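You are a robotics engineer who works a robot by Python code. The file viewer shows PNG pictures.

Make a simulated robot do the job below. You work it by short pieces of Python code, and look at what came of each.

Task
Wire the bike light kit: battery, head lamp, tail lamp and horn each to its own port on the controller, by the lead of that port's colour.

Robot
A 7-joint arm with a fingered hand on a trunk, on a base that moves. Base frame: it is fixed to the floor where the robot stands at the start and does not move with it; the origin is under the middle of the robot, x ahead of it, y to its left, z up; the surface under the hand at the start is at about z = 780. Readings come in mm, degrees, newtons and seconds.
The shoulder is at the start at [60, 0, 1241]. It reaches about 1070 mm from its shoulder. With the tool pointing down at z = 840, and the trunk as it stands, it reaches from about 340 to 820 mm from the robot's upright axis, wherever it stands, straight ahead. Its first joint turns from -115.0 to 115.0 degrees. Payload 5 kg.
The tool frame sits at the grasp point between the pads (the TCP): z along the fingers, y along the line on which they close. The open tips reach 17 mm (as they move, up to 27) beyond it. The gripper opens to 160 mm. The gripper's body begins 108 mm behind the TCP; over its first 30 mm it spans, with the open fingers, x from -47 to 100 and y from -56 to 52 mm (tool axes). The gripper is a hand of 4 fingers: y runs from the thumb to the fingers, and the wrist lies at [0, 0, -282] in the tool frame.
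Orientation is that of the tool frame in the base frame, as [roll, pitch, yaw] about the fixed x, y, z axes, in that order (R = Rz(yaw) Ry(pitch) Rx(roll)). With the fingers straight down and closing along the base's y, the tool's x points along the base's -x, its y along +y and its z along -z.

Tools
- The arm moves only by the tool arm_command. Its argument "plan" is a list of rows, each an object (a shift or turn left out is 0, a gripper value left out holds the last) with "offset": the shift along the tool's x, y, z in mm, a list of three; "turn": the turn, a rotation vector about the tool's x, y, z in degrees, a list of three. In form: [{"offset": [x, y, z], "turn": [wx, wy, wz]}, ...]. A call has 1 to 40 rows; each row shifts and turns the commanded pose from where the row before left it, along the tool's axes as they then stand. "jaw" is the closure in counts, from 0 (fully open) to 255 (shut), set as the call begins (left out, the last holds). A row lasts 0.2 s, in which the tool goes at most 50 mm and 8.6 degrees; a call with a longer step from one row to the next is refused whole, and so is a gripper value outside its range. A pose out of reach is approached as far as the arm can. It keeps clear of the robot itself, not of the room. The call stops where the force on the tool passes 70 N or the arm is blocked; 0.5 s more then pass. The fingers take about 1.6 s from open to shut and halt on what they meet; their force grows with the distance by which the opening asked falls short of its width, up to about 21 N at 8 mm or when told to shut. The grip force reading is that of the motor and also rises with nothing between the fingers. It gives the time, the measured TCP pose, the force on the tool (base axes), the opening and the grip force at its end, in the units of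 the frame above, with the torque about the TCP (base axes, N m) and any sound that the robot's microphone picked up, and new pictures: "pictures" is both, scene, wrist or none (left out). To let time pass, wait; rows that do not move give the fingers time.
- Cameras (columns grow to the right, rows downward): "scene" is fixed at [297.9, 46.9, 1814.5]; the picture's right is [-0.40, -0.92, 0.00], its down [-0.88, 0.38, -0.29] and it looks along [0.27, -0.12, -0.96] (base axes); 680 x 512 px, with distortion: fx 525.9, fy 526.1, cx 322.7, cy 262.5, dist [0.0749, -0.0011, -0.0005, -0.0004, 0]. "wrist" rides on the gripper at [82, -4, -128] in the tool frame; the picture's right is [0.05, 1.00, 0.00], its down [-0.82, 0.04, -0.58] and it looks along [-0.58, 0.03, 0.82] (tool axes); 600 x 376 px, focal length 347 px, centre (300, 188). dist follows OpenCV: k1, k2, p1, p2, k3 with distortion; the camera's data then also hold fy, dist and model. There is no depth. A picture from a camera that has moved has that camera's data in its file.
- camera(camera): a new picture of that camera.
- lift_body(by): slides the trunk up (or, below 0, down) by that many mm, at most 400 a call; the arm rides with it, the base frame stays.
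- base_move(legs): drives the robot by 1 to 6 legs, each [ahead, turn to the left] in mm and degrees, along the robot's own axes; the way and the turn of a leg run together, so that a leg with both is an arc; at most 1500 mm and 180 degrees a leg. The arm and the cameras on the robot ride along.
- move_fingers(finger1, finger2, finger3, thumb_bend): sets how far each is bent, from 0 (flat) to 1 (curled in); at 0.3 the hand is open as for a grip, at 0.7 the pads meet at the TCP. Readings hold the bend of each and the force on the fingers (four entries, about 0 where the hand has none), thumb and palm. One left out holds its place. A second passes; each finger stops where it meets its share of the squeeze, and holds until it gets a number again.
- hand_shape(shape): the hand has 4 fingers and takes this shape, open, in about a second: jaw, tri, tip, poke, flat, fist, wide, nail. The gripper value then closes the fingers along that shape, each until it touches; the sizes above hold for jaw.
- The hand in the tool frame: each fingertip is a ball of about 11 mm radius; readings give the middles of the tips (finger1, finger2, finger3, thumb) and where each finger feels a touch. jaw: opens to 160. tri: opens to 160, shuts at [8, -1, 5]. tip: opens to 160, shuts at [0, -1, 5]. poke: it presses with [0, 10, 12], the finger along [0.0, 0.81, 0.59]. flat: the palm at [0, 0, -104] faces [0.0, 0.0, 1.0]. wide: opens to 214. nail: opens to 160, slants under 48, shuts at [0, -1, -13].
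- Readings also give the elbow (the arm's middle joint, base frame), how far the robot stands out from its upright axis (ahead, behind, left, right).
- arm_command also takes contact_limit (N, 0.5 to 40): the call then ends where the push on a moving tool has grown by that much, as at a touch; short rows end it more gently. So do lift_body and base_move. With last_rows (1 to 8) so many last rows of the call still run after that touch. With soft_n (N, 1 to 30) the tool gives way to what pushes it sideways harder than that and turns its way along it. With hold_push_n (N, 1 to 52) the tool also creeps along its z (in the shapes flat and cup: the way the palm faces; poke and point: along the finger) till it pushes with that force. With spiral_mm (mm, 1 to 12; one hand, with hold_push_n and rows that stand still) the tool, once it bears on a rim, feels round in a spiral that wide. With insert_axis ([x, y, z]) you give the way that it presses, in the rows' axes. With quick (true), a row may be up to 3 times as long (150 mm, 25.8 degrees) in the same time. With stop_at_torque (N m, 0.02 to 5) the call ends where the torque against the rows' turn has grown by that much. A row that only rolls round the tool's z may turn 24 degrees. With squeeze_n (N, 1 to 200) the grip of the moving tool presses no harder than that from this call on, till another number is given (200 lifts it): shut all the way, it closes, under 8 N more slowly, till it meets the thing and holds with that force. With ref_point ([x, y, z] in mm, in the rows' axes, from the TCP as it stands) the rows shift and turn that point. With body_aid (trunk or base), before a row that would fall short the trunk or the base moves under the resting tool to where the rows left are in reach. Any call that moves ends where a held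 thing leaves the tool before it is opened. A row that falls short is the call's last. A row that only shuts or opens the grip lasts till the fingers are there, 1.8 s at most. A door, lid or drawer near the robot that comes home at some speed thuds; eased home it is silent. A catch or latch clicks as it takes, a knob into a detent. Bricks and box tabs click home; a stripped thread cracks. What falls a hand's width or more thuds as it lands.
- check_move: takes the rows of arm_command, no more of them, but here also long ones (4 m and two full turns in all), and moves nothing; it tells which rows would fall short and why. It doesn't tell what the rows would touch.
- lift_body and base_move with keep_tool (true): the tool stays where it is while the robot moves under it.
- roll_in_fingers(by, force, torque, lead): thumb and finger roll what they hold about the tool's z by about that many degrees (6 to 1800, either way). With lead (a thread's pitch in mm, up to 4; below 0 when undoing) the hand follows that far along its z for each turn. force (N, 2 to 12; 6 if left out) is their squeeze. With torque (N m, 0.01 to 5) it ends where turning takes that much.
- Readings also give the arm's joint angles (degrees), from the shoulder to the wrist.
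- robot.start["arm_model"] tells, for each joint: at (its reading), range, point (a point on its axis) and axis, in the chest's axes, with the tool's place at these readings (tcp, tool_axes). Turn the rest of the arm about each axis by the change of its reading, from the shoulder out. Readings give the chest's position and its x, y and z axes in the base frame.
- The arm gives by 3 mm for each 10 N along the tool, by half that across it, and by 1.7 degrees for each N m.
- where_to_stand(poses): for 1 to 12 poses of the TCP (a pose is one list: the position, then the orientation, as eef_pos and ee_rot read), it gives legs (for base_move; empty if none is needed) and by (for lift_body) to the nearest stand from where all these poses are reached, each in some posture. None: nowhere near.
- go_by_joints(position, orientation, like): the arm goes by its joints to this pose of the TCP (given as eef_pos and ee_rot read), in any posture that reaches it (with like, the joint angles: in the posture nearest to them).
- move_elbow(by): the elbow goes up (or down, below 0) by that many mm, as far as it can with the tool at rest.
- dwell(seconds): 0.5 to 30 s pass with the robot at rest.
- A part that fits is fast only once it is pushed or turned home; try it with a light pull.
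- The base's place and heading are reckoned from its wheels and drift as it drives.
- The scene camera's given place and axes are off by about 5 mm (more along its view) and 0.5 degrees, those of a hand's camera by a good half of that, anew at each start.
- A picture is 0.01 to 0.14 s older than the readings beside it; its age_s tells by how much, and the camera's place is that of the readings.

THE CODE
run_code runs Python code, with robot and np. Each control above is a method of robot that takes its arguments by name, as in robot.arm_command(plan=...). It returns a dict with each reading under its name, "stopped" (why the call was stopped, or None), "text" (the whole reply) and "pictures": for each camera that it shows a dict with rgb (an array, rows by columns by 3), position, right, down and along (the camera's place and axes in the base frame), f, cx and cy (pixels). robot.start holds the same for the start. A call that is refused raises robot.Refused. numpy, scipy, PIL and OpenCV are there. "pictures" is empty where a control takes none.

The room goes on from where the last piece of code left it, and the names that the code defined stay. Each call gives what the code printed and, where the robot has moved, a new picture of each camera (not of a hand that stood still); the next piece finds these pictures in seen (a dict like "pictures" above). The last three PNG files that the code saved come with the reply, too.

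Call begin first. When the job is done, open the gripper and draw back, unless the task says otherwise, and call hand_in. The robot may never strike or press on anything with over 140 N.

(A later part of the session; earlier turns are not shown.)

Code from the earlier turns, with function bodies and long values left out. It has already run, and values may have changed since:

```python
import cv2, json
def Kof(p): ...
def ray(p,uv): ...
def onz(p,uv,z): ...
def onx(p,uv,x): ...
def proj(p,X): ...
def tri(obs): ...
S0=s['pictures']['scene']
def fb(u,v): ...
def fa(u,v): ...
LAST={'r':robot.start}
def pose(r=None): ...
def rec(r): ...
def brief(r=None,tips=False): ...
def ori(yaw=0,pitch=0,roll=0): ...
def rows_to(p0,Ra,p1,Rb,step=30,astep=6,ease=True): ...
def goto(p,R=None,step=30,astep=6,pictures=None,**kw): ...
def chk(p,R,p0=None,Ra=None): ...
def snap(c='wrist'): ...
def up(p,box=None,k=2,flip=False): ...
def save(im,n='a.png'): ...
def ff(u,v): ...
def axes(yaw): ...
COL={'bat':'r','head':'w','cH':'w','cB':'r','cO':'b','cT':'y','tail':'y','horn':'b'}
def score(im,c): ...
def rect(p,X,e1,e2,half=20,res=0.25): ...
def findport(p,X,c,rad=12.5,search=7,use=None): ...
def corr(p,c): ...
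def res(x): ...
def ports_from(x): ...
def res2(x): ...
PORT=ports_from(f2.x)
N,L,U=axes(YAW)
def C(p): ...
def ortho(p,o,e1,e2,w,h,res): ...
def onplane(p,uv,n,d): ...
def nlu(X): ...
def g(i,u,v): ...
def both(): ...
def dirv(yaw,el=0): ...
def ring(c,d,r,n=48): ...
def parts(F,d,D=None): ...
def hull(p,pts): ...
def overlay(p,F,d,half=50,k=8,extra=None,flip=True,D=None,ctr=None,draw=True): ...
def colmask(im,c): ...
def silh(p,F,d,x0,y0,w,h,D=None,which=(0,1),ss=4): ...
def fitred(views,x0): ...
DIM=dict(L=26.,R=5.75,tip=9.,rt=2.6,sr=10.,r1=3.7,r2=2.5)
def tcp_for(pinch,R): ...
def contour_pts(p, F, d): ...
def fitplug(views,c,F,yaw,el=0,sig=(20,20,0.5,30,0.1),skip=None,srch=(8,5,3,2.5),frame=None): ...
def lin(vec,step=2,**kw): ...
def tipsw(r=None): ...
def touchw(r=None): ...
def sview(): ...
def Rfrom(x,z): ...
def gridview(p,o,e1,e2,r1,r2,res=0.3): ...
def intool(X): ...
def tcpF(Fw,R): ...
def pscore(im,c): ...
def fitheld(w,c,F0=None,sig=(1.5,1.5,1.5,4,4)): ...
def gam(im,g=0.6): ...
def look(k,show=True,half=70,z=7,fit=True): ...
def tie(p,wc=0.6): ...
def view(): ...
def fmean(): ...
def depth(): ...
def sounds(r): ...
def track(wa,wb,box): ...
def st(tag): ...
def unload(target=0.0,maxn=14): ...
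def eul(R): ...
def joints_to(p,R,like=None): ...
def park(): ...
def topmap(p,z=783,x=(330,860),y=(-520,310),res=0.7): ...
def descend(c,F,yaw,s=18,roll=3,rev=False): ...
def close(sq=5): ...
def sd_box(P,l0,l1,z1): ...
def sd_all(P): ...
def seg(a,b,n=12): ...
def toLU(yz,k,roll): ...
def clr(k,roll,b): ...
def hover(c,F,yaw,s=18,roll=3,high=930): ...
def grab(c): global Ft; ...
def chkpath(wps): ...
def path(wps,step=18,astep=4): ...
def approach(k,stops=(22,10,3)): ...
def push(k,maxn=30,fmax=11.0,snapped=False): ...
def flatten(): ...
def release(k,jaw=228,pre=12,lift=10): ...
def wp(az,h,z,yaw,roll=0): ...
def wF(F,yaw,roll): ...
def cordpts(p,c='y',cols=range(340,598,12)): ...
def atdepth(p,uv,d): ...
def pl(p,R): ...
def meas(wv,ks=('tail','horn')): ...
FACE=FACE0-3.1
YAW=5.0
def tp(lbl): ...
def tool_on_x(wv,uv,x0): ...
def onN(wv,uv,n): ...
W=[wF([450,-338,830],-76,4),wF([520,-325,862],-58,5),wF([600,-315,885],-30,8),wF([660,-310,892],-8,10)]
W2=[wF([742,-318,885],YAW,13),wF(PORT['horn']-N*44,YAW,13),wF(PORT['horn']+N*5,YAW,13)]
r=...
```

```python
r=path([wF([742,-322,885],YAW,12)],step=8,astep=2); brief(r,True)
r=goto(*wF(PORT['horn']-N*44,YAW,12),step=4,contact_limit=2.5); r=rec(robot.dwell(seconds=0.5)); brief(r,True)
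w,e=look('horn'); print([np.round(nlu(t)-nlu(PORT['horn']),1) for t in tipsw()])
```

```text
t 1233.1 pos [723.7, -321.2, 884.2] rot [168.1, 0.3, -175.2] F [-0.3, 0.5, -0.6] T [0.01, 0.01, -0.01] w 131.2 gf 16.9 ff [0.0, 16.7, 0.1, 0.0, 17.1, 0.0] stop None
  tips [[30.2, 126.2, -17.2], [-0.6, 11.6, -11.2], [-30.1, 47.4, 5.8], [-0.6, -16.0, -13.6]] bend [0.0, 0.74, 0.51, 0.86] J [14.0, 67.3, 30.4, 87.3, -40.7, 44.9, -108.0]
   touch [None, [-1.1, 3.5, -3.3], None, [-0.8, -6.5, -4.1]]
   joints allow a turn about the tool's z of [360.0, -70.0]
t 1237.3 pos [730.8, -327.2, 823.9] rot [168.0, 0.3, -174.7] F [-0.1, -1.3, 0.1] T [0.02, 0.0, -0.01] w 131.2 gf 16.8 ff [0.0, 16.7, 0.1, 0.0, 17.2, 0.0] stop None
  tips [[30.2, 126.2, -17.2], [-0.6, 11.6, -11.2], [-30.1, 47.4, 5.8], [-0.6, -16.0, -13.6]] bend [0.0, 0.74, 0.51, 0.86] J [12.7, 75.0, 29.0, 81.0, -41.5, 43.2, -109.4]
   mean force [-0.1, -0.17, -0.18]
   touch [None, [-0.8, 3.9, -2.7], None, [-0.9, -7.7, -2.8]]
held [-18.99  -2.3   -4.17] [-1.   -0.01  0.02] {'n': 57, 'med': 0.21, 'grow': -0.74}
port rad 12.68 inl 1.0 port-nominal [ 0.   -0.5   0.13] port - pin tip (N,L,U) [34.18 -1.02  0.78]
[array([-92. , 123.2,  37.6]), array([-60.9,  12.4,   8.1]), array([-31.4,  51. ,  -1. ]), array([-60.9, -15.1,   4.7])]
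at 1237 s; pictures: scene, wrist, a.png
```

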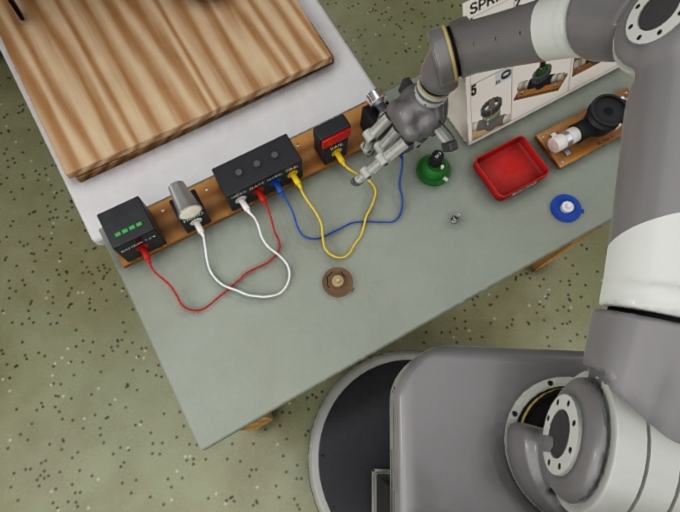

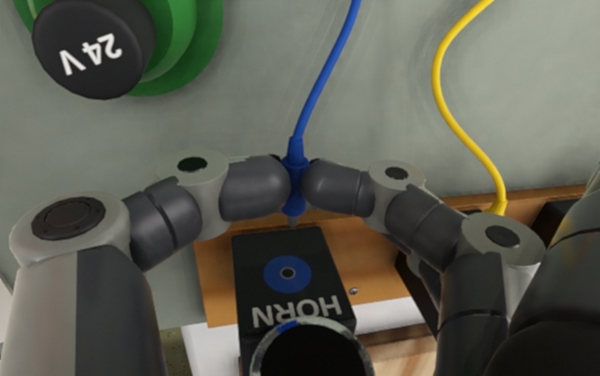

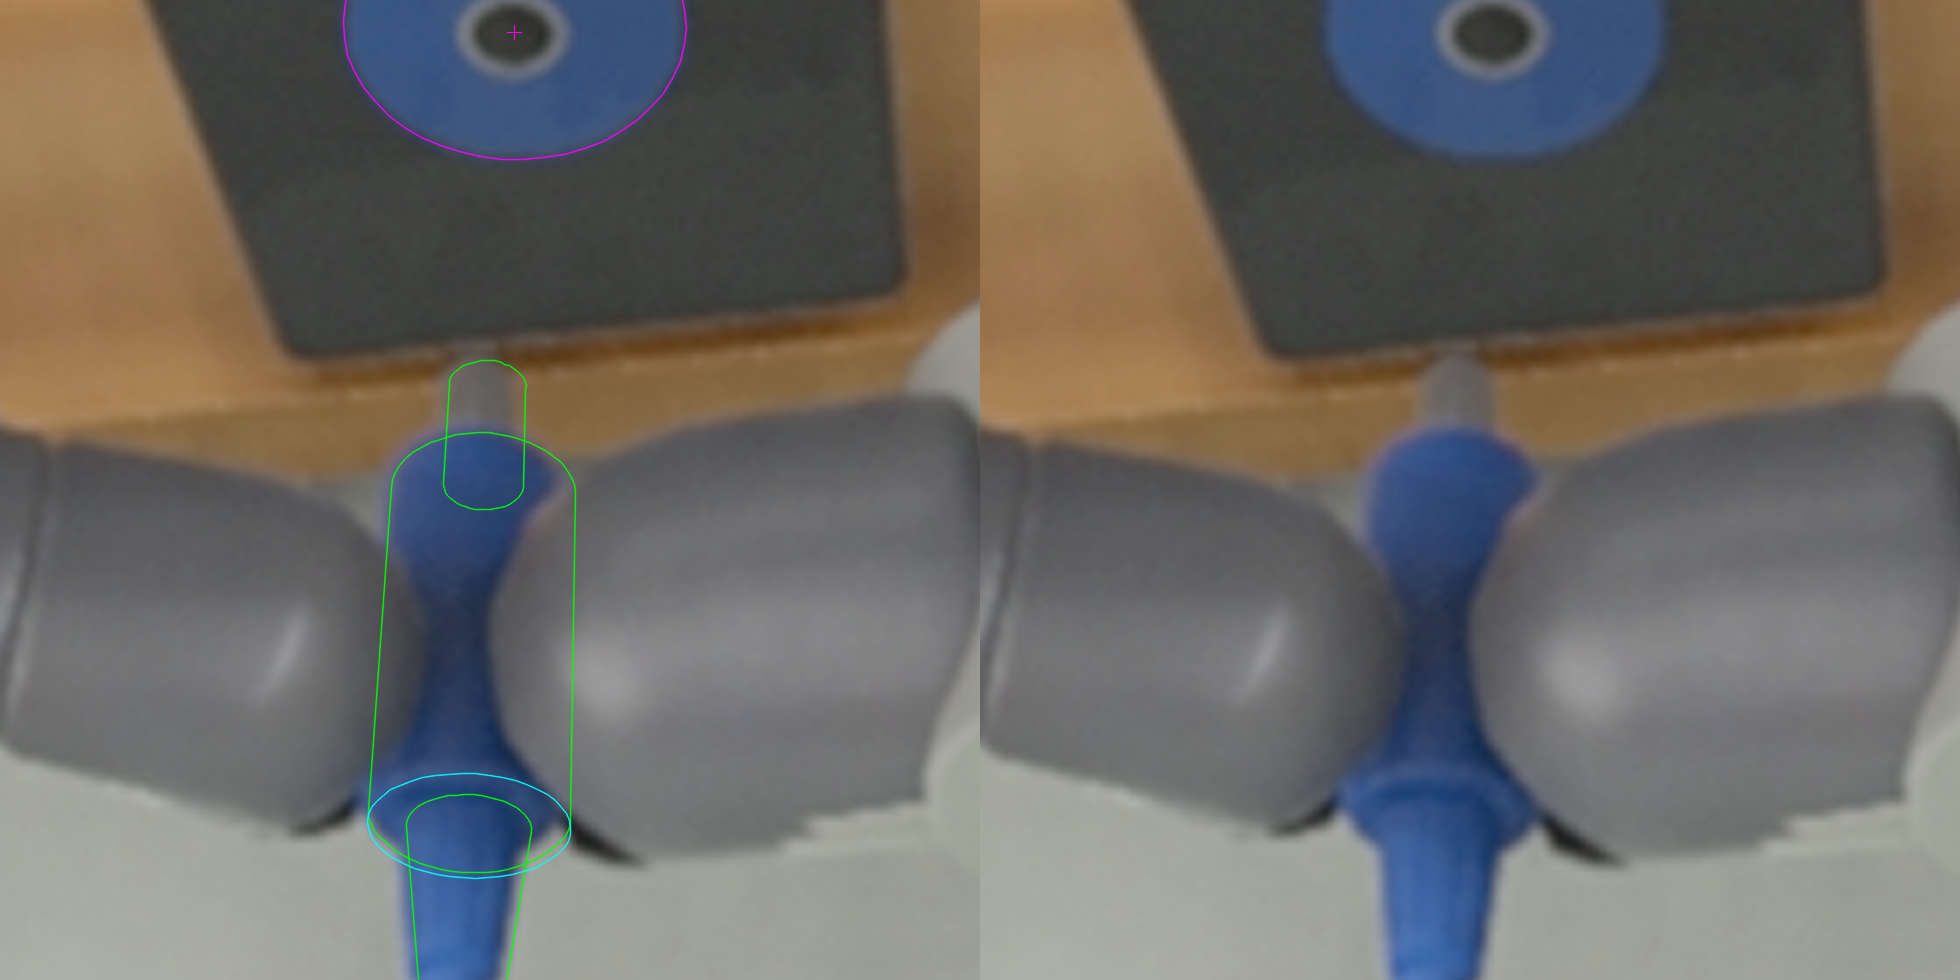

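```python
Ft=np.array([-19.0,-2.1,-4.2])
w,e=approach('horn')
```

```text
port rad 12.68 inl 1.0 port-nominal [ 0.   -0.5   0.12] port - pin tip (N,L,U) [33.79 -1.51  0.69]
port rad 12.63 inl 1.0 port-nominal [0.   0.79 0.71] port - pin tip (N,L,U) [21.98  0.02 -0.05]
port rad 12.71 inl 0.93 port-nominal [ 0.   -0.69 -0.72] port - pin tip (N,L,U) [10.45  0.47 -0.67]
port rad 12.6 inl 0.79 port-nominal [ 0.   -0.59  0.44] port - pin tip (N,L,U) [ 1.84 -0.18  0.35]
t 1243.2 pos [761.1, -324.1, 824.4] rot [168.0, 0.3, -174.7] F [0.8, -0.4, 0.3] T [-0.03, 0.0, 0.02] w 131.2 gf 17.4 ff [0.0, 16.7, 0.1, 0.0, 17.2, 0.0] stop None
  tips [[30.2, 126.2, -17.2], [-0.6, 11.6, -11.2], [-30.1, 47.4, 5.8], [-0.6, -16.0, -13.6]] bend [0.0, 0.74, 0.51, 0.86] J [10.3, 77.7, 29.6, 73.6, -41.5, 48.1, -112.0]
   mean force [0.26, 0.14, -0.21]
   touch [None, [-1.2, 4.4, -2.4], None, [-0.9, -8.0, -4.4]]
held [-19.11  -1.6   -4.14] [-1.    0.01  0.01] {'n': 51, 'med': 0.37, 'grow': -0.18}
port rad 12.61 inl 0.81 port-nominal [ 0.   -0.62  0.44] port - pin tip (N,L,U) [ 1.84 -0.2   0.35]
at 1243 s; pictures: scene, wrist, a.png
```

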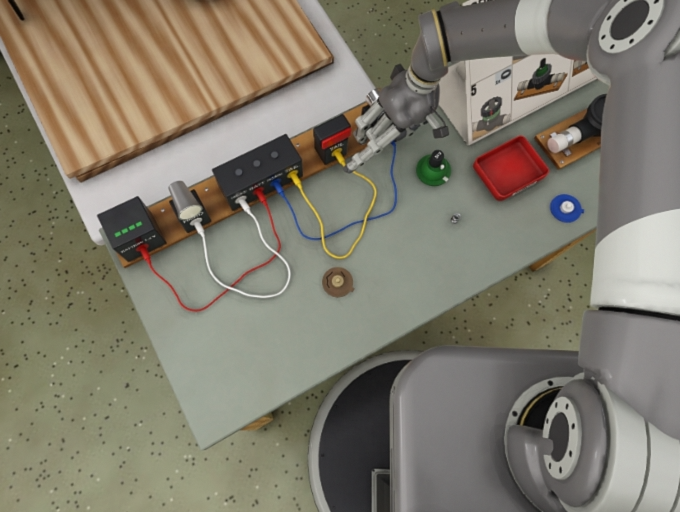

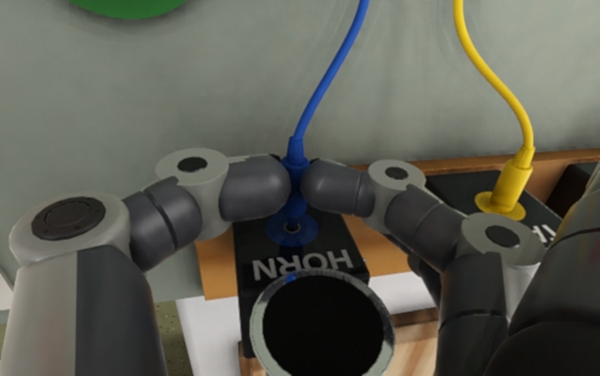

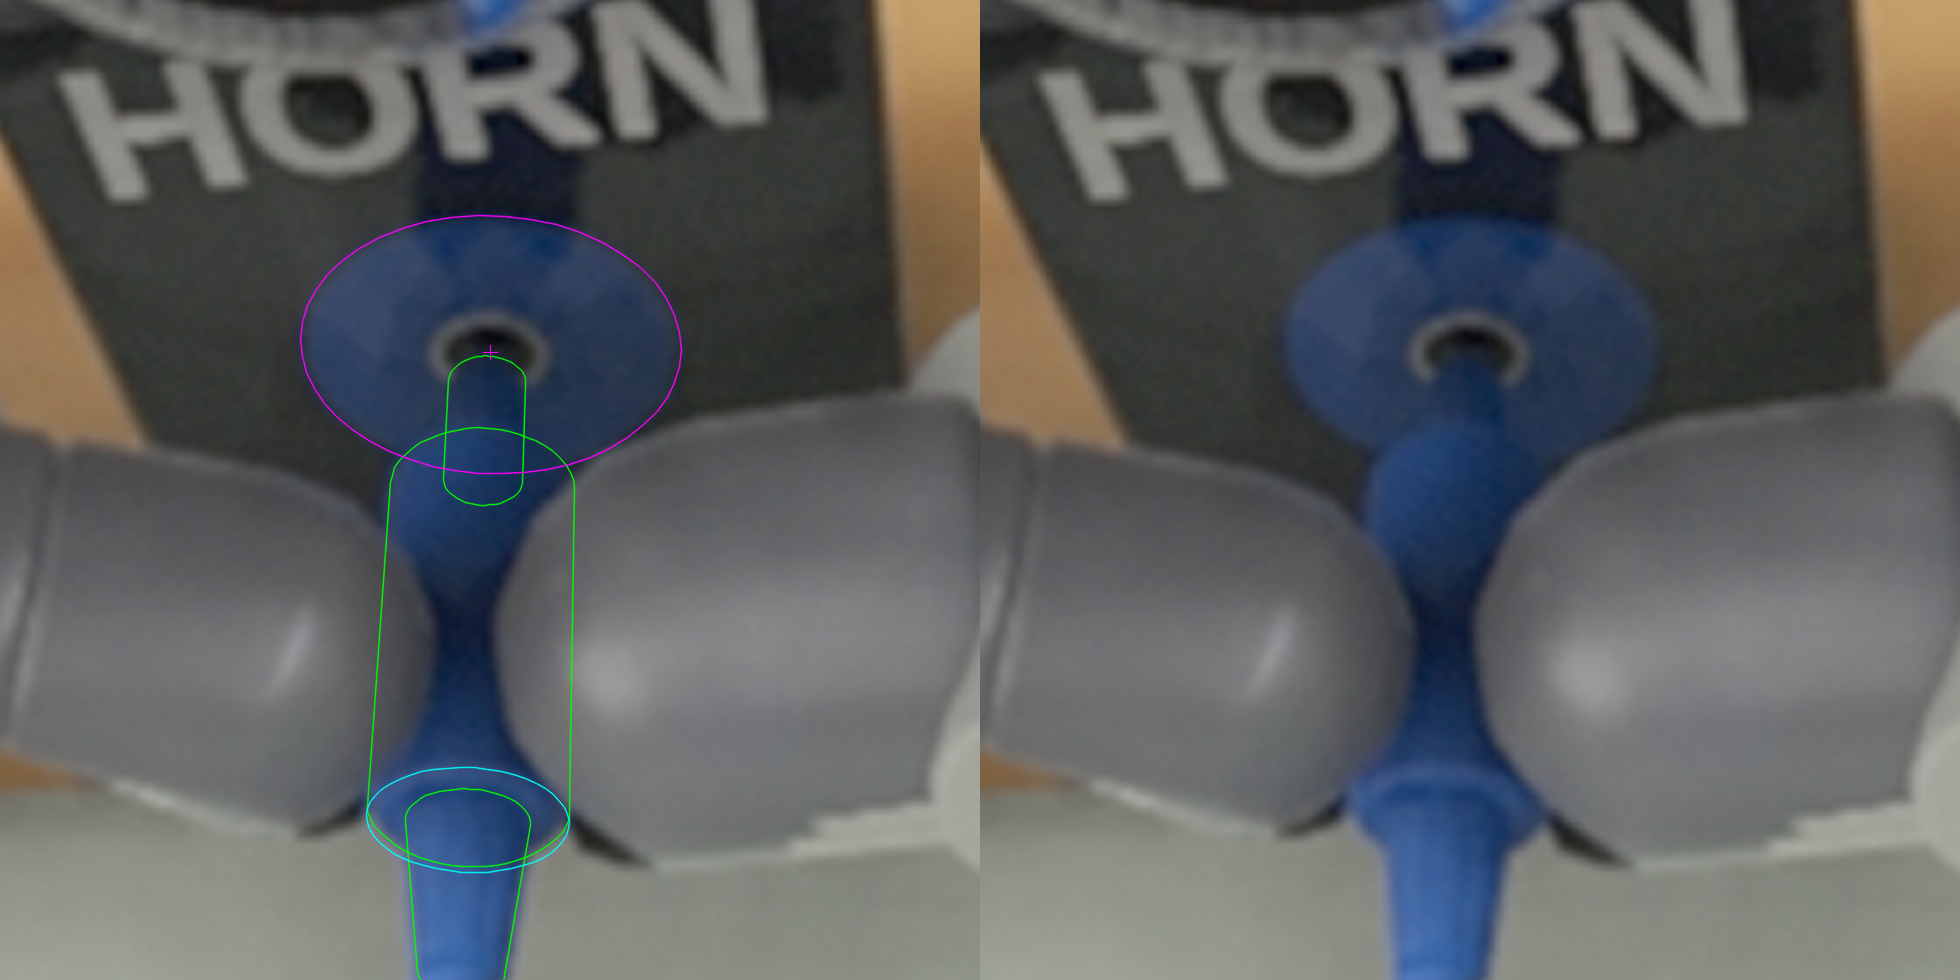

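```python
ok=push('horn'); print(ok); brief(LAST['r'],True)
```

```text
0 depth -1.8 F [ 0.29 -0.01  0.09] ff [0.1, 16.7, 0.1, 0.1, 17.2, 0.0] slip px [0. 0.] 
1 depth -1.2 F [-0.11 -0.17 -0.23] ff [0.0, 16.8, 0.0, 0.1, 17.1, 0.1] slip px [0. 0.] 
2 depth -1.2 F [-0.11  0.03 -0.21] ff [0.0, 16.7, 0.0, 0.1, 17.3, 0.0] slip px [0. 0.] 
3 depth -0.6 F [ 0.03 -0.24 -1.51] ff [0.1, 17.1, 0.0, 0.0, 17.3, 0.0] slip px [0.2 0. ] 
4 depth 1.4 F [-2.17 -0.63 -0.5 ] ff [0.1, 17.0, 0.1, 0.0, 17.8, 0.0] slip px [0. 0.] 
5 depth 1.6 F [-3.22 -0.69 -0.54] ff [0.0, 17.0, 0.0, 0.1, 18.0, 0.0] slip px [0. 0.] 
6 depth 1.8 F [-3.4   0.35 -0.16] ff [0.0, 17.3, 0.0, 0.1, 17.4, 0.0] slip px [0. 0.] 
7 depth 2.8 F [-4.63  0.48  0.32] ff [0.0, 17.3, 0.0, 0.0, 17.5, 0.0] slip px [ 0.  -0.2] 
8 depth 2.9 F [-4.36 -0.    0.22] ff [0.1, 17.4, 0.1, 0.0, 17.5, 0.1] slip px [ 0.  -0.2] 
9 depth 3.1 F [-5.53 -0.15 -1.48] ff [0.1, 17.2, 0.0, 0.0, 17.3, 0.1] slip px [ 0.  -0.2] 
10 depth 3.2 F [-5.72  0.31 -0.23] ff [0.1, 17.2, 0.0, 0.1, 17.4, 0.0] slip px [ 0.  -0.4] 
11 depth 3.5 F [-6.84  0.48  0.68] ff [0.0, 17.9, 0.0, 0.0, 17.2, 0.0] slip px [ 0.  -0.4] 
12 depth 3.8 F [-8.06 -0.58 -0.43] ff [0.1, 17.5, 0.0, 0.0, 17.8, 0.0] slip px [ 0.  -0.4] 
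13 depth 4.6 F [-9.13 -0.1  -0.5 ] ff [0.0, 17.6, 0.1, 0.1, 17.6, 0.0] slip px [ 0.  -0.4] 
14 depth 4.9 F [-10.3   -0.08  -0.15] ff [0.0, 17.7, 0.0, 0.1, 17.4, 0.0] slip px [ 0.  -0.4] 
15 depth 7.4 F [-8.06  0.56 -0.25] ff [0.1, 18.5, 0.0, 0.0, 17.6, 0.0] slip px [ 0.2 -1. ] 
16 depth 7.4 F [-7.84  1.18 -0.41] ff [0.1, 18.5, 0.1, 0.1, 17.6, 0.0] slip px [ 0.2 -1. ] 
17 depth 9.2 F [-8.12 -0.01 -0.12] ff [0.1, 18.2, 0.0, 0.0, 18.2, 0.0] slip px [ 0.2 -1.2] {'heard': 'snap'}
18 depth 9.2 F [-7.96  0.15 -0.39] ff [0.0, 18.4, 0.1, 0.1, 18.2, 0.1] slip px [ 0.2 -1.2] 
19 depth 9.1 F [-9.74 -0.15  1.96] ff [0.0, 18.6, 0.0, 0.0, 18.7, 0.1] slip px [ 0.2 -1.2] 
20 depth 9.2 F [-9.36 -0.45  0.24] ff [0.1, 18.1, 0.0, 0.0, 18.8, 0.0] slip px [ 0.2 -1.2] 
21 depth 9.2 F [-11.63  -0.9    0.34] ff [0.0, 18.2, 0.0, 0.0, 19.1, 0.0] slip px [ 0.2 -1.2] 
True
t 1268.3 pos [774.0, -324.2, 824.5] rot [167.8, 0.0, -174.9] F [-11.4, -1.9, 0.3] T [0.01, -0.04, -0.04] w 130.9 gf 18.2 ff [0.0, 18.2, 0.0, 0.0, 19.1, 0.0] stop None
  tips [[30.2, 126.2, -17.2], [-0.6, 11.6, -11.2], [-30.1, 47.4, 5.8], [-0.6, -16.0, -13.6]] bend [0.0, 0.74, 0.51, 0.86] J [9.0, 79.1, 29.8, 69.9, -41.5, 50.5, -113.1]
   mean force [-11.5, -1.96, 0.34]
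   touch [None, [-0.8, 4.2, -2.6], None, [-0.6, -6.5, -4.3]]
at 1268 s; pictures: scene, wrist
```

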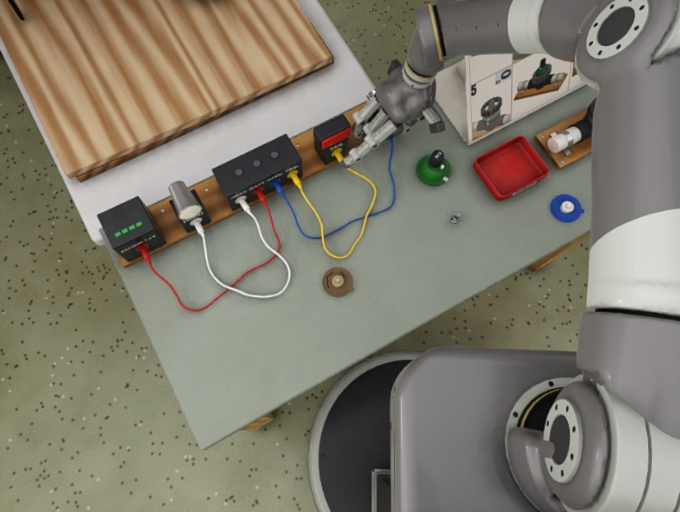

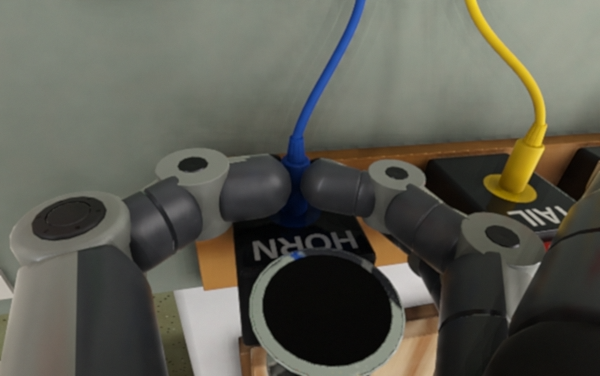

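```python
unload(2.5); print('pull',fmean())
r=lin(N*0.6,0.6); print(fmean())
r=rec(robot.move_fingers(finger2=0.48,thumb_bend=0.48)); brief(r,True)
r=rec(robot.dwell(seconds=1.5)); brief(r,True)
w=view();ww=dict(C(w));ww['rgb']=gam(w['rgb'])
save(np.hstack([overlay(ww,PORT['horn'],N,60,7,extra=[ring(PORT['horn'],N,12.9)]),overlay(ww,PORT['horn'],N,60,7,draw=False)]))
```

```text
unload [-10.67  -0.63   0.56] {}
  unload [-7.94  0.49 -0.47] {}
  unload [-5.69 -0.08 -0.77] {}
  unload [-2.95  0.63 -1.3 ] {}
  unload [-1.22  0.32 -0.32] {}
  unload [-0.6   0.37 -0.18] {}
  unload [ 2.68  0.55 -1.42] {}
pull [ 2.81  0.55 -1.85]
[ 0.09  0.67 -0.2 ]
t 1278.4 pos [774.0, -324.5, 824.8] rot [167.9, 0.2, -174.6] F [-0.6, 0.1, 0.0] T [-0.02, -0.02, -0.02] w 160.0 gf 0.0 ff [0.1, 0.0, 0.0, 0.1, 0.1, 0.0] stop None
  tips [[30.2, 126.2, -17.2], [-0.1, 36.9, -3.0], [-30.1, 47.4, 5.8], [0.4, -44.7, -2.2]] bend [0.0, 0.59, 0.51, 0.45] J [9.3, 78.8, 29.8, 70.6, -41.4, 49.9, -113.0]
   mean force [-0.32, 0.05, 0.04]
t 1279.9 pos [774.0, -324.5, 824.8] rot [167.9, 0.2, -174.6] F [-0.1, 0.3, 0.1] T [-0.02, 0.01, -0.03] w 170.1 gf 0.1 ff [0.0, 0.0, 0.0, 0.0, 0.0, 0.1] stop None
  tips [[30.2, 126.2, -17.2], [0.0, 54.2, 6.8], [-30.1, 47.4, 5.8], [0.4, -54.5, 3.6]] bend [0.0, 0.48, 0.51, 0.44] J [9.3, 78.8, 29.8, 70.6, -41.4, 49.9, -113.0]
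   mean force [-0.12, 0.0, -0.1]
at 1280 s; pictures: scene, wrist, a.png
```

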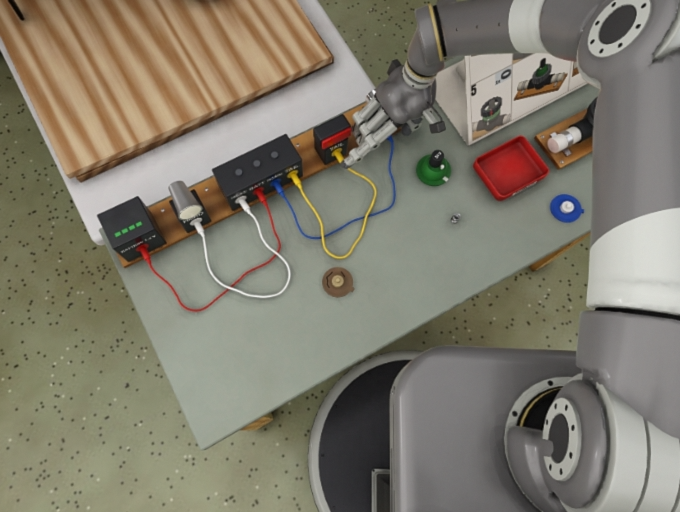

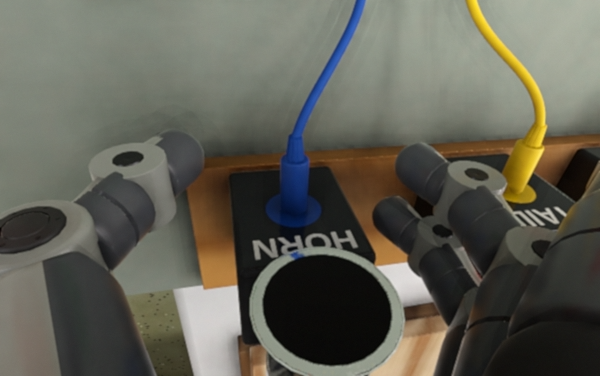

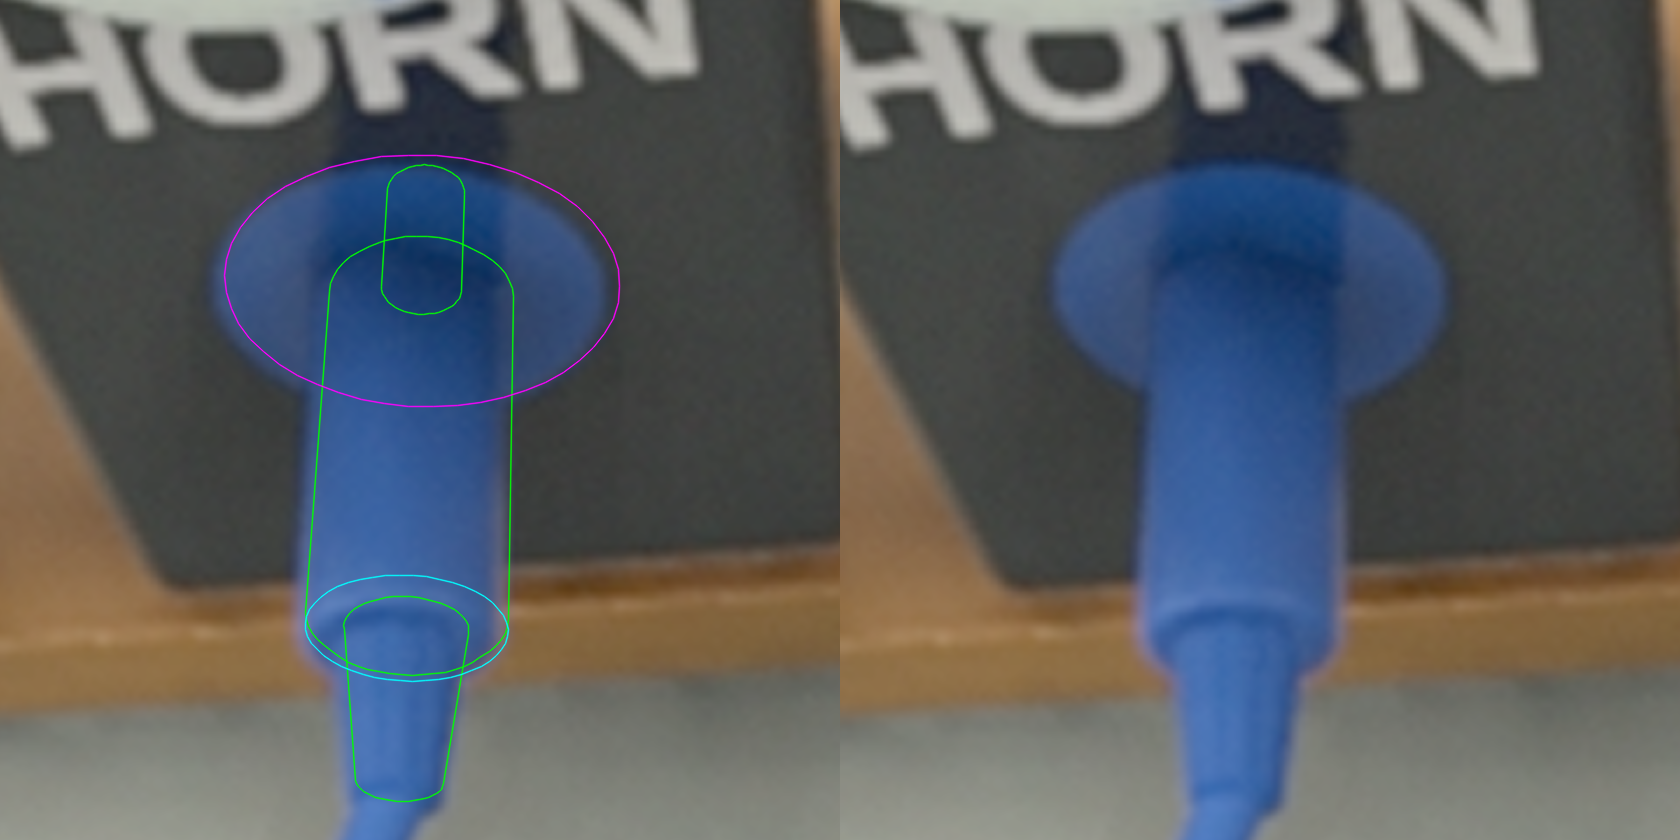

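```python
r=lin(-N*30+U*4,3,contact_limit=2.5); brief(r)
if not r['stopped']:
    r=lin(-N*6+U*60,5,contact_limit=2.5); brief(r)
if not r['stopped']:
    r=path([([700,-300,930],ori(YAW,0,0))],step=10,astep=3)
    r=rec(robot.hand_shape(shape='jaw')); brief(r,True)
```

```text
t 1282.5 pos [743.1, -326.9, 829.2] rot [167.9, 0.2, -174.6] F [0.1, 0.6, 0.0] T [0.04, -0.01, 0.06] w 168.4 gf 0.1 ff [0.0, 0.0, 0.1, 0.1, 0.0, 0.0] stop None
   joints allow a turn about the tool's z of [350.0, -70.0]
t 1285.5 pos [737.7, -326.3, 890.9] rot [167.9, 0.2, -174.6] F [-0.5, -0.4, -0.7] T [0.0, -0.03, 0.01] w 168.4 gf 0.0 ff [0.0, 0.0, 0.0, 0.0, 0.0, 0.0] stop None
   joints allow a turn about the tool's z of [360.0, -70.0]
t 1288.7 pos [699.5, -300.4, 929.2] rot [179.8, 0.1, -175.0] F [-0.2, 0.4, -0.6] T [-0.03, 0.01, -0.01] w 159.1 gf 0.1 ff [0.2, 0.0, 0.0, 0.0, 0.0, 0.0] stop None
  tips [[30.3, 90.2, 7.1], [-0.1, 90.8, 6.6], [-30.7, 88.0, 7.4], [0.1, -88.0, 5.5]] bend [0.3, 0.3, 0.31, 0.32] J [3.2, 54.5, 22.3, 100.3, -44.6, 37.3, -89.8]
at 1289 s; pictures: scene, wrist
```

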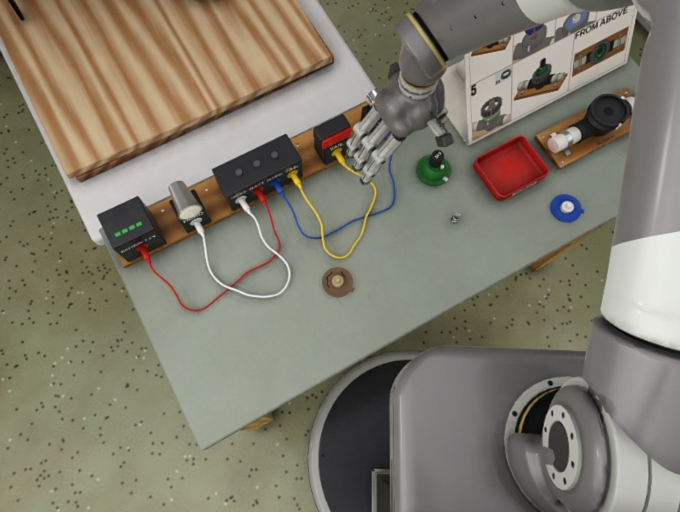

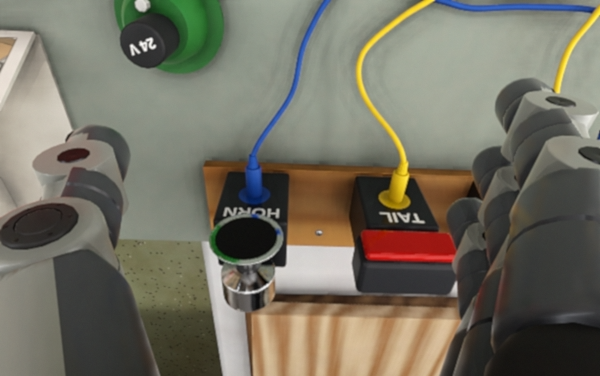

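```python
Rv=ori(YAW,0,0); st_={'horn':-393,'tail':-281,'cT':-155,'cO':-155,'cB':-75,'cH':-75,'head':44,'bat':159}
tiles=[];last=None
for k,l_ in st_.items():
    if l_!=last:
        p=N*(FACE-15)+L*l_+U*955
        c_=chkpath([(p,Rv)])
        if 'every' not in c_: print(k,c_); continue
        r=path([(p,Rv)],step=14,astep=3); r=rec(robot.dwell(seconds=0.7)); w=view(); last=l_
    cw=C(w); q,rad,inl,im,Xc=findport(cw,PORT[k],COL[k],rad=12.9,search=4)
    ww=dict(cw); ww['rgb']=gam(w['rgb'])
    t=overlay(ww,Xc,N,42,5,extra=[ring(Xc,N,12.9)]); t2=overlay(ww,Xc,N,42,5,draw=False)
    t=np.vstack([t,t2]).copy(); cv2.putText(t,k,(5,25),0,0.9,(255,255,0),2); tiles.append(t)
    print(k,round(rad,2),round(inl,2),np.round(nlu(Xc)-nlu(PORT[k]),1))
save(np.hstack(tiles[:4]),'a.png'); save(np.hstack(tiles[4:]),'b.png')
```

```text
horn 12.52 0.65 [0.  1.  5.2]
tail 12.8 0.74 [0.  0.7 3. ]
cT 12.47 0.72 [0.  0.7 4.4]
cO 12.34 0.6 [-0.  -0.1  5.1]
cB 12.39 0.64 [0.  1.2 7.2]
cH 12.5 0.69 [-0.  -0.   7.6]
head 12.75 0.78 [0.  1.  4.9]
bat 12.53 0.69 [0.  0.7 7.6]
at 1308 s; pictures: scene, wrist, a.png, b.png
```

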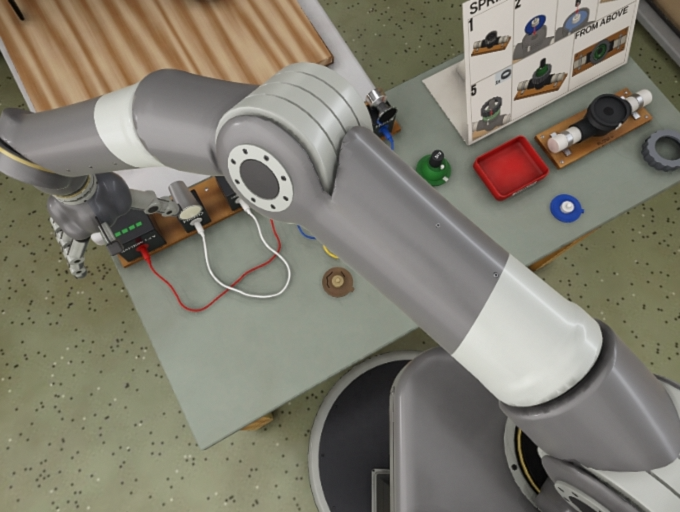

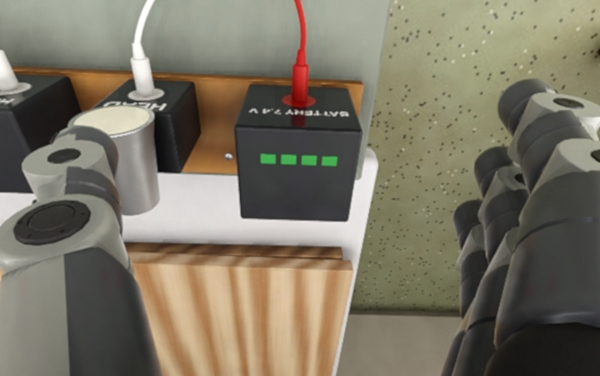

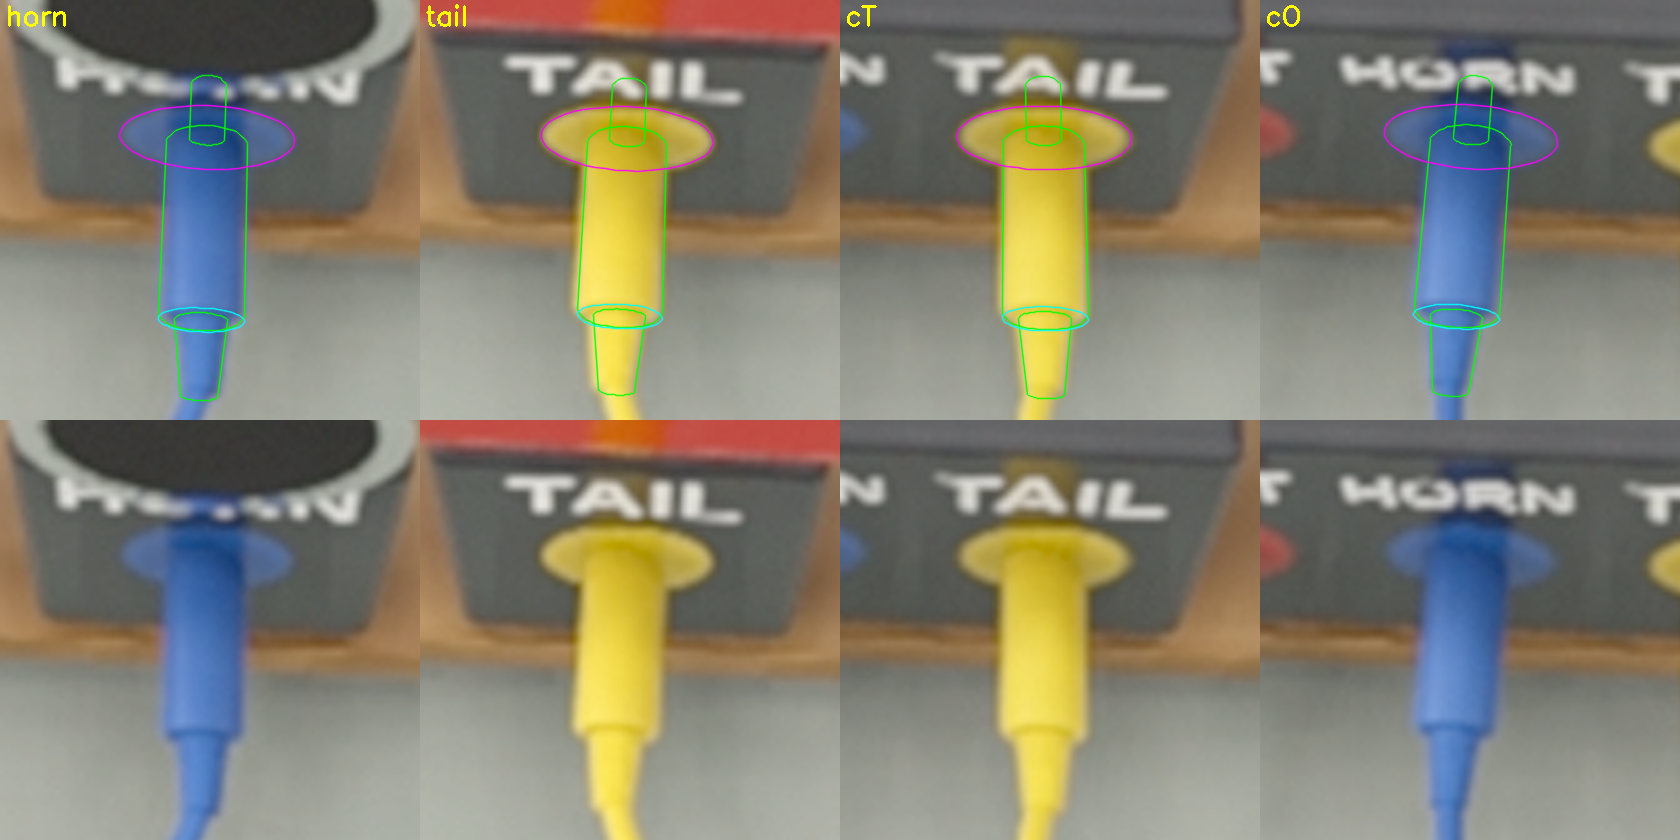

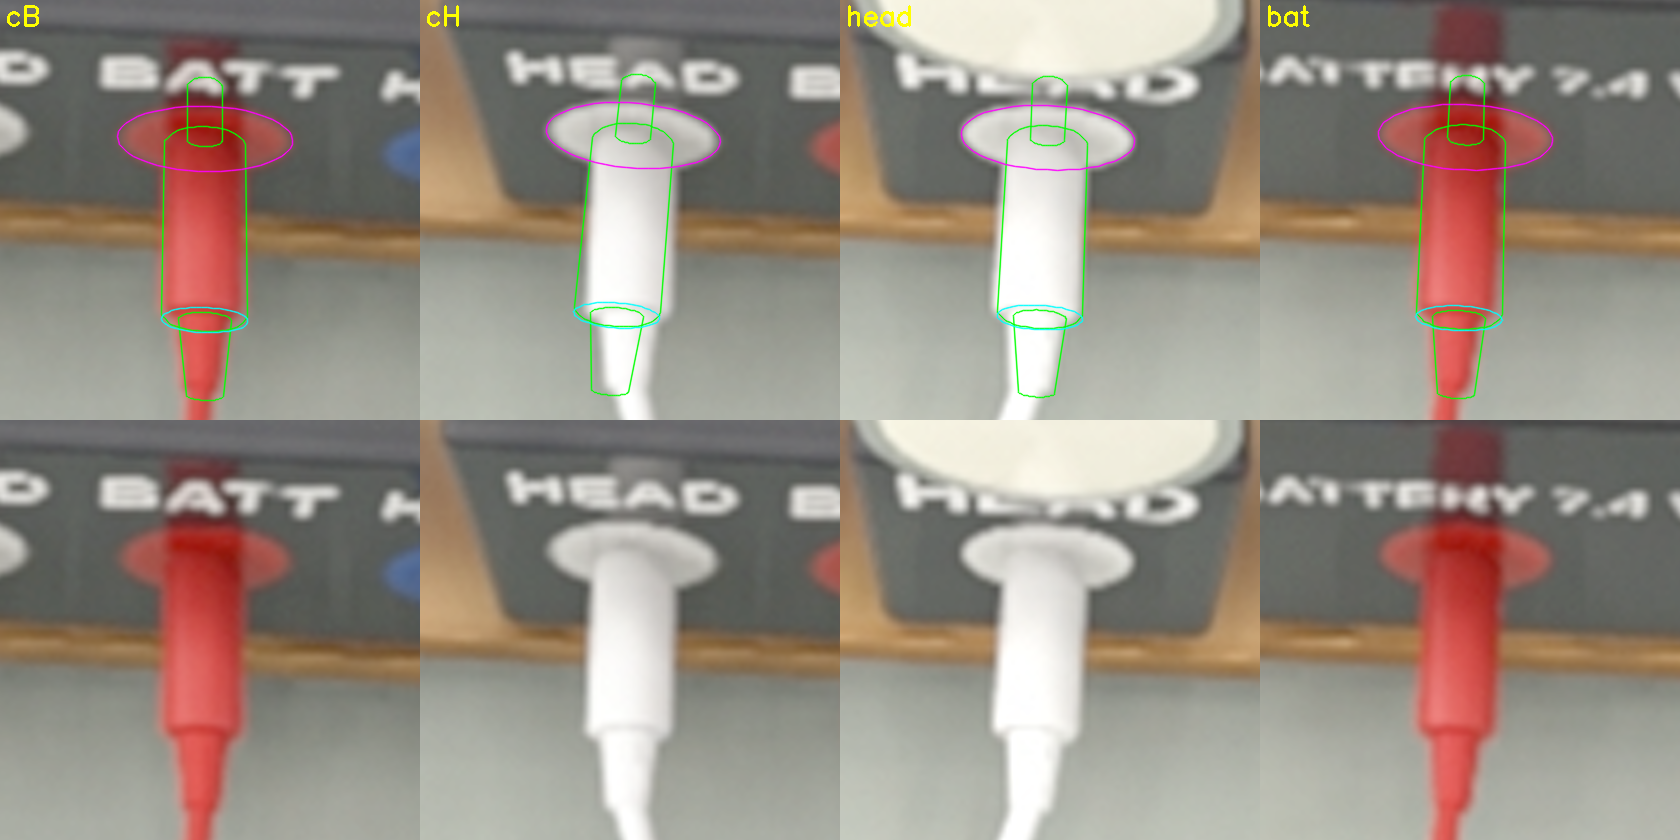

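```python
VW={}
for k in ('head','cH','cB'):
    VW[k]=[]
    for dn,z in ((-50,915),(-15,945)):
        p=N*(FACE+dn)+L*(PORT[k]@L)+U*z
        if dn==-50 and k!='head': p[2]=900
        if dn==-50 and k=='head': p[2]=900
        r=path([(p*[1,1,0]+U*max(z,945),Rv)],step=12); r=path([(p,Rv)],step=10); r=rec(robot.dwell(seconds=0.8))
        ws=[view() for i in range(3)]; w=dict(ws[0]); w['rgb']=np.mean([a['rgb'] for a in ws],0).astype(np.uint8); VW[k].append(w)
        if p[2]<940: r=lin([0,0,45],10)
tiles=[]
for j in (0,1):
    row=[]
    for k in VW:
        w=VW[k][j];cw=C(w); q,rad,inl,im,Xc=findport(cw,PORT[k],COL[k],rad=12.9,search=5)
        t=overlay(cw,Xc,N,45,6,extra=[ring(Xc,N,12.9)]).copy(); cv2.putText(t,k,(5,25),0,0.9,(255,255,0),2); row.append(t); print(k,j,round(rad,2),inl,np.round(nlu(Xc)-nlu(PORT[k]),1))
    tiles.append(np.hstack(row))
save(np.vstack(tiles),'a.png'); print(DIM)
```

```text
head 0 12.75 0.8333333333333334 [ 0.  -0.6  3.3]
cH 0 12.77 0.8194444444444444 [-0.   0.1  3.4]
cB 0 12.69 0.8194444444444444 [ 0.  -0.3  2.1]
head 1 12.84 0.6805555555555556 [0.  0.5 3.5]
cH 1 12.74 0.7083333333333334 [-0.  -0.5  3.1]
cB 1 12.63 0.6805555555555556 [0.  1.2 3.2]
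{'L': 26.0, 'R': 6.0, 'tip': 9.0, 'rt': 2.6, 'sr': 10.0, 'r1': 3.7, 'r2': 2.5}
at 1335 s; pictures: scene, wrist, a.png
```

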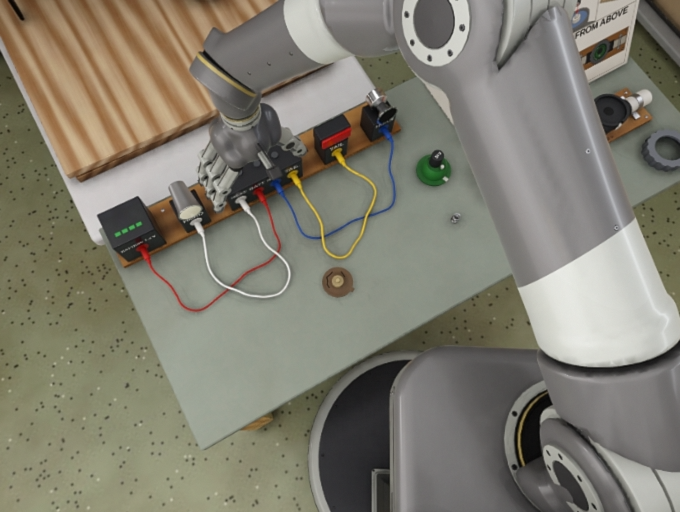

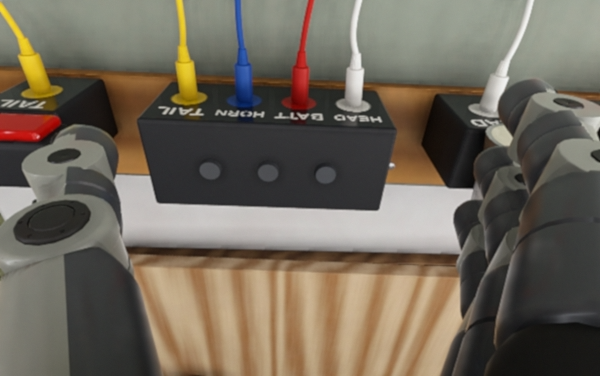

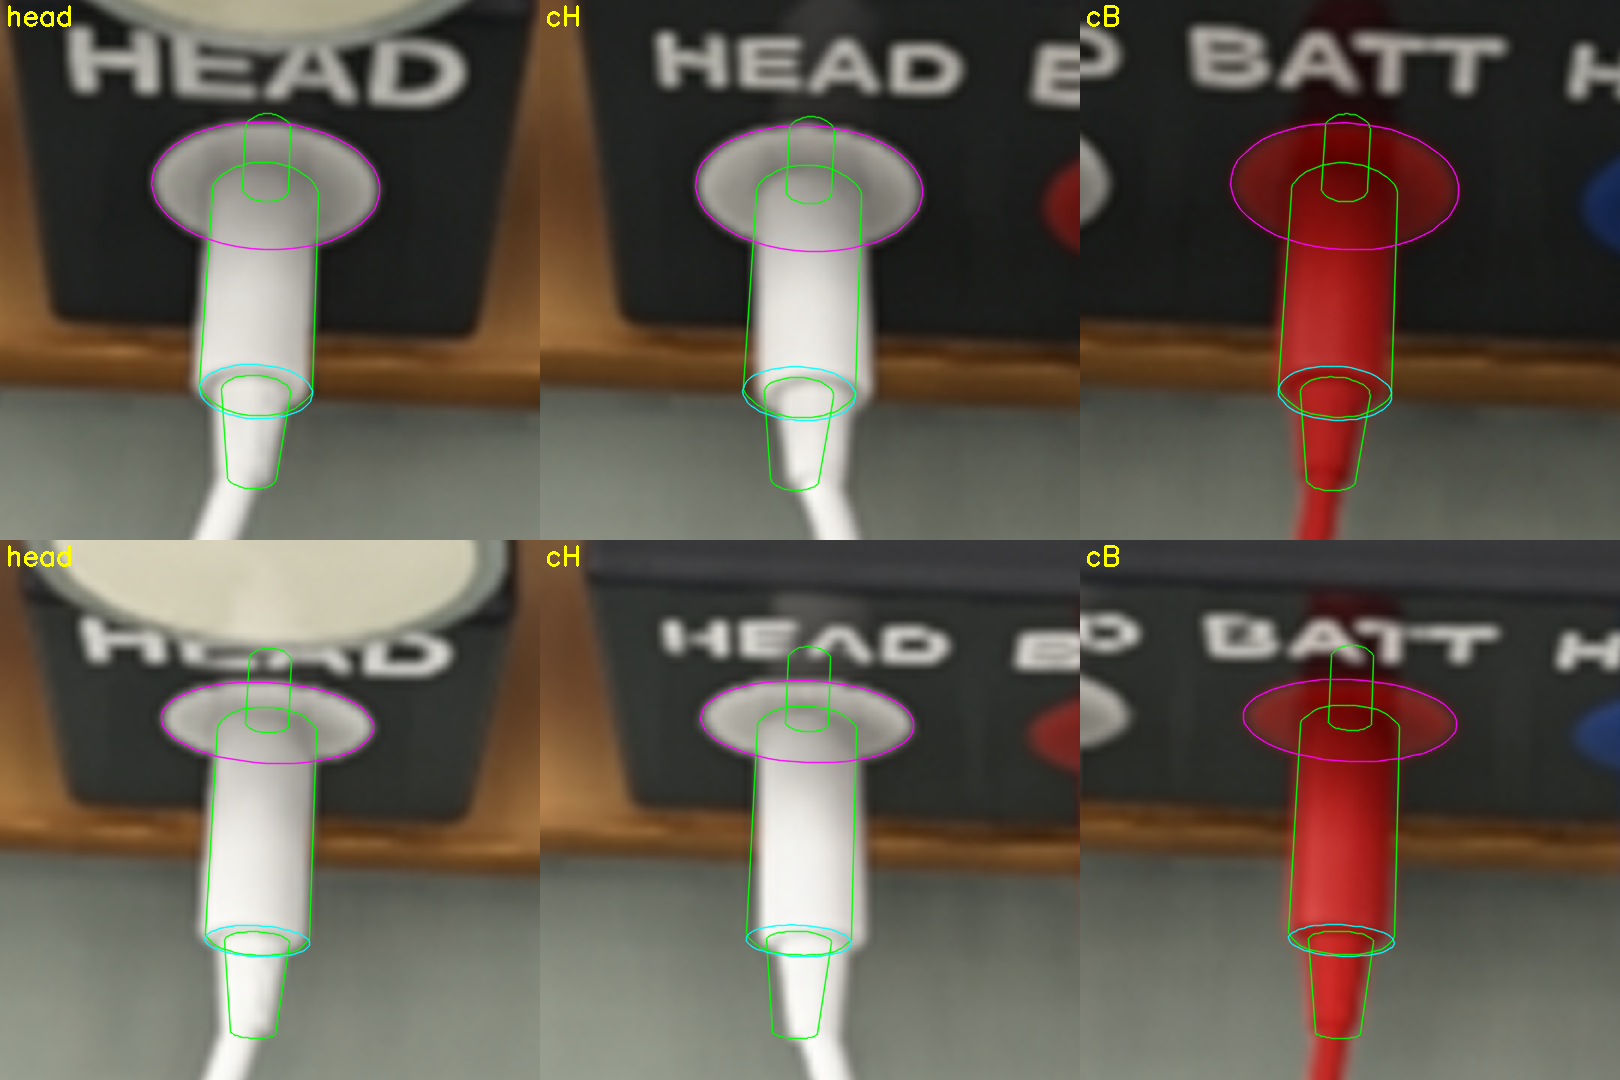

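```python
W=[([680,-100,1020],ori(0,0,0)),([560,-420,1080],ori(-20,0,0))]
print(chkpath(W)); r=path(W,step=20,astep=4)
r=rec(robot.arm_command(plan=[{}]*3,jaw=0)); r=rec(robot.dwell(seconds=3)); brief(r,True)
s=snap('scene'); s1=s
W=[([560,-120,1100],ori(0,0,0))]
print(chkpath(W)); r=path(W,step=20,astep=4); r=rec(robot.dwell(seconds=1)); s2=snap('scene')
d=np.minimum(np.abs(s1['rgb'].astype(int)-S0['rgb']).max(2),np.abs(s2['rgb'].astype(int)-S0['rgb']).max(2))
save(np.hstack([up(S0,(280,60,680,330),2),up(s1,(280,60,680,330),2)]),'a.png'); save(up(np.clip(d*3,0,255).astype(np.uint8),k=2),'d.png'); save(up(s1,k=2),'s.png')
```

```text
every row is in reach
t 1344.7 pos [560.4, -420.8, 1076.9] rot [179.8, -0.1, 160.2] F [-0.4, -0.4, 0.1] T [0.03, 0.01, 0.02] w 159.9 gf 0.1 ff [0.0, 0.0, 0.0, 0.0, 0.0, 0.1] stop None
  tips [[30.2, 90.6, 5.9], [0.2, 91.1, 7.3], [-29.6, 90.2, 6.0], [-0.3, -92.3, 3.9]] bend [0.3, 0.3, 0.3, 0.28] J [26.1, 28.2, 25.1, 119.6, -30.2, 42.1, -95.0]
   mean force [0.07, -0.09, -0.01]
every row is in reach
at 1350 s; pictures: scene, wrist, a.png, d.png, s.png
```

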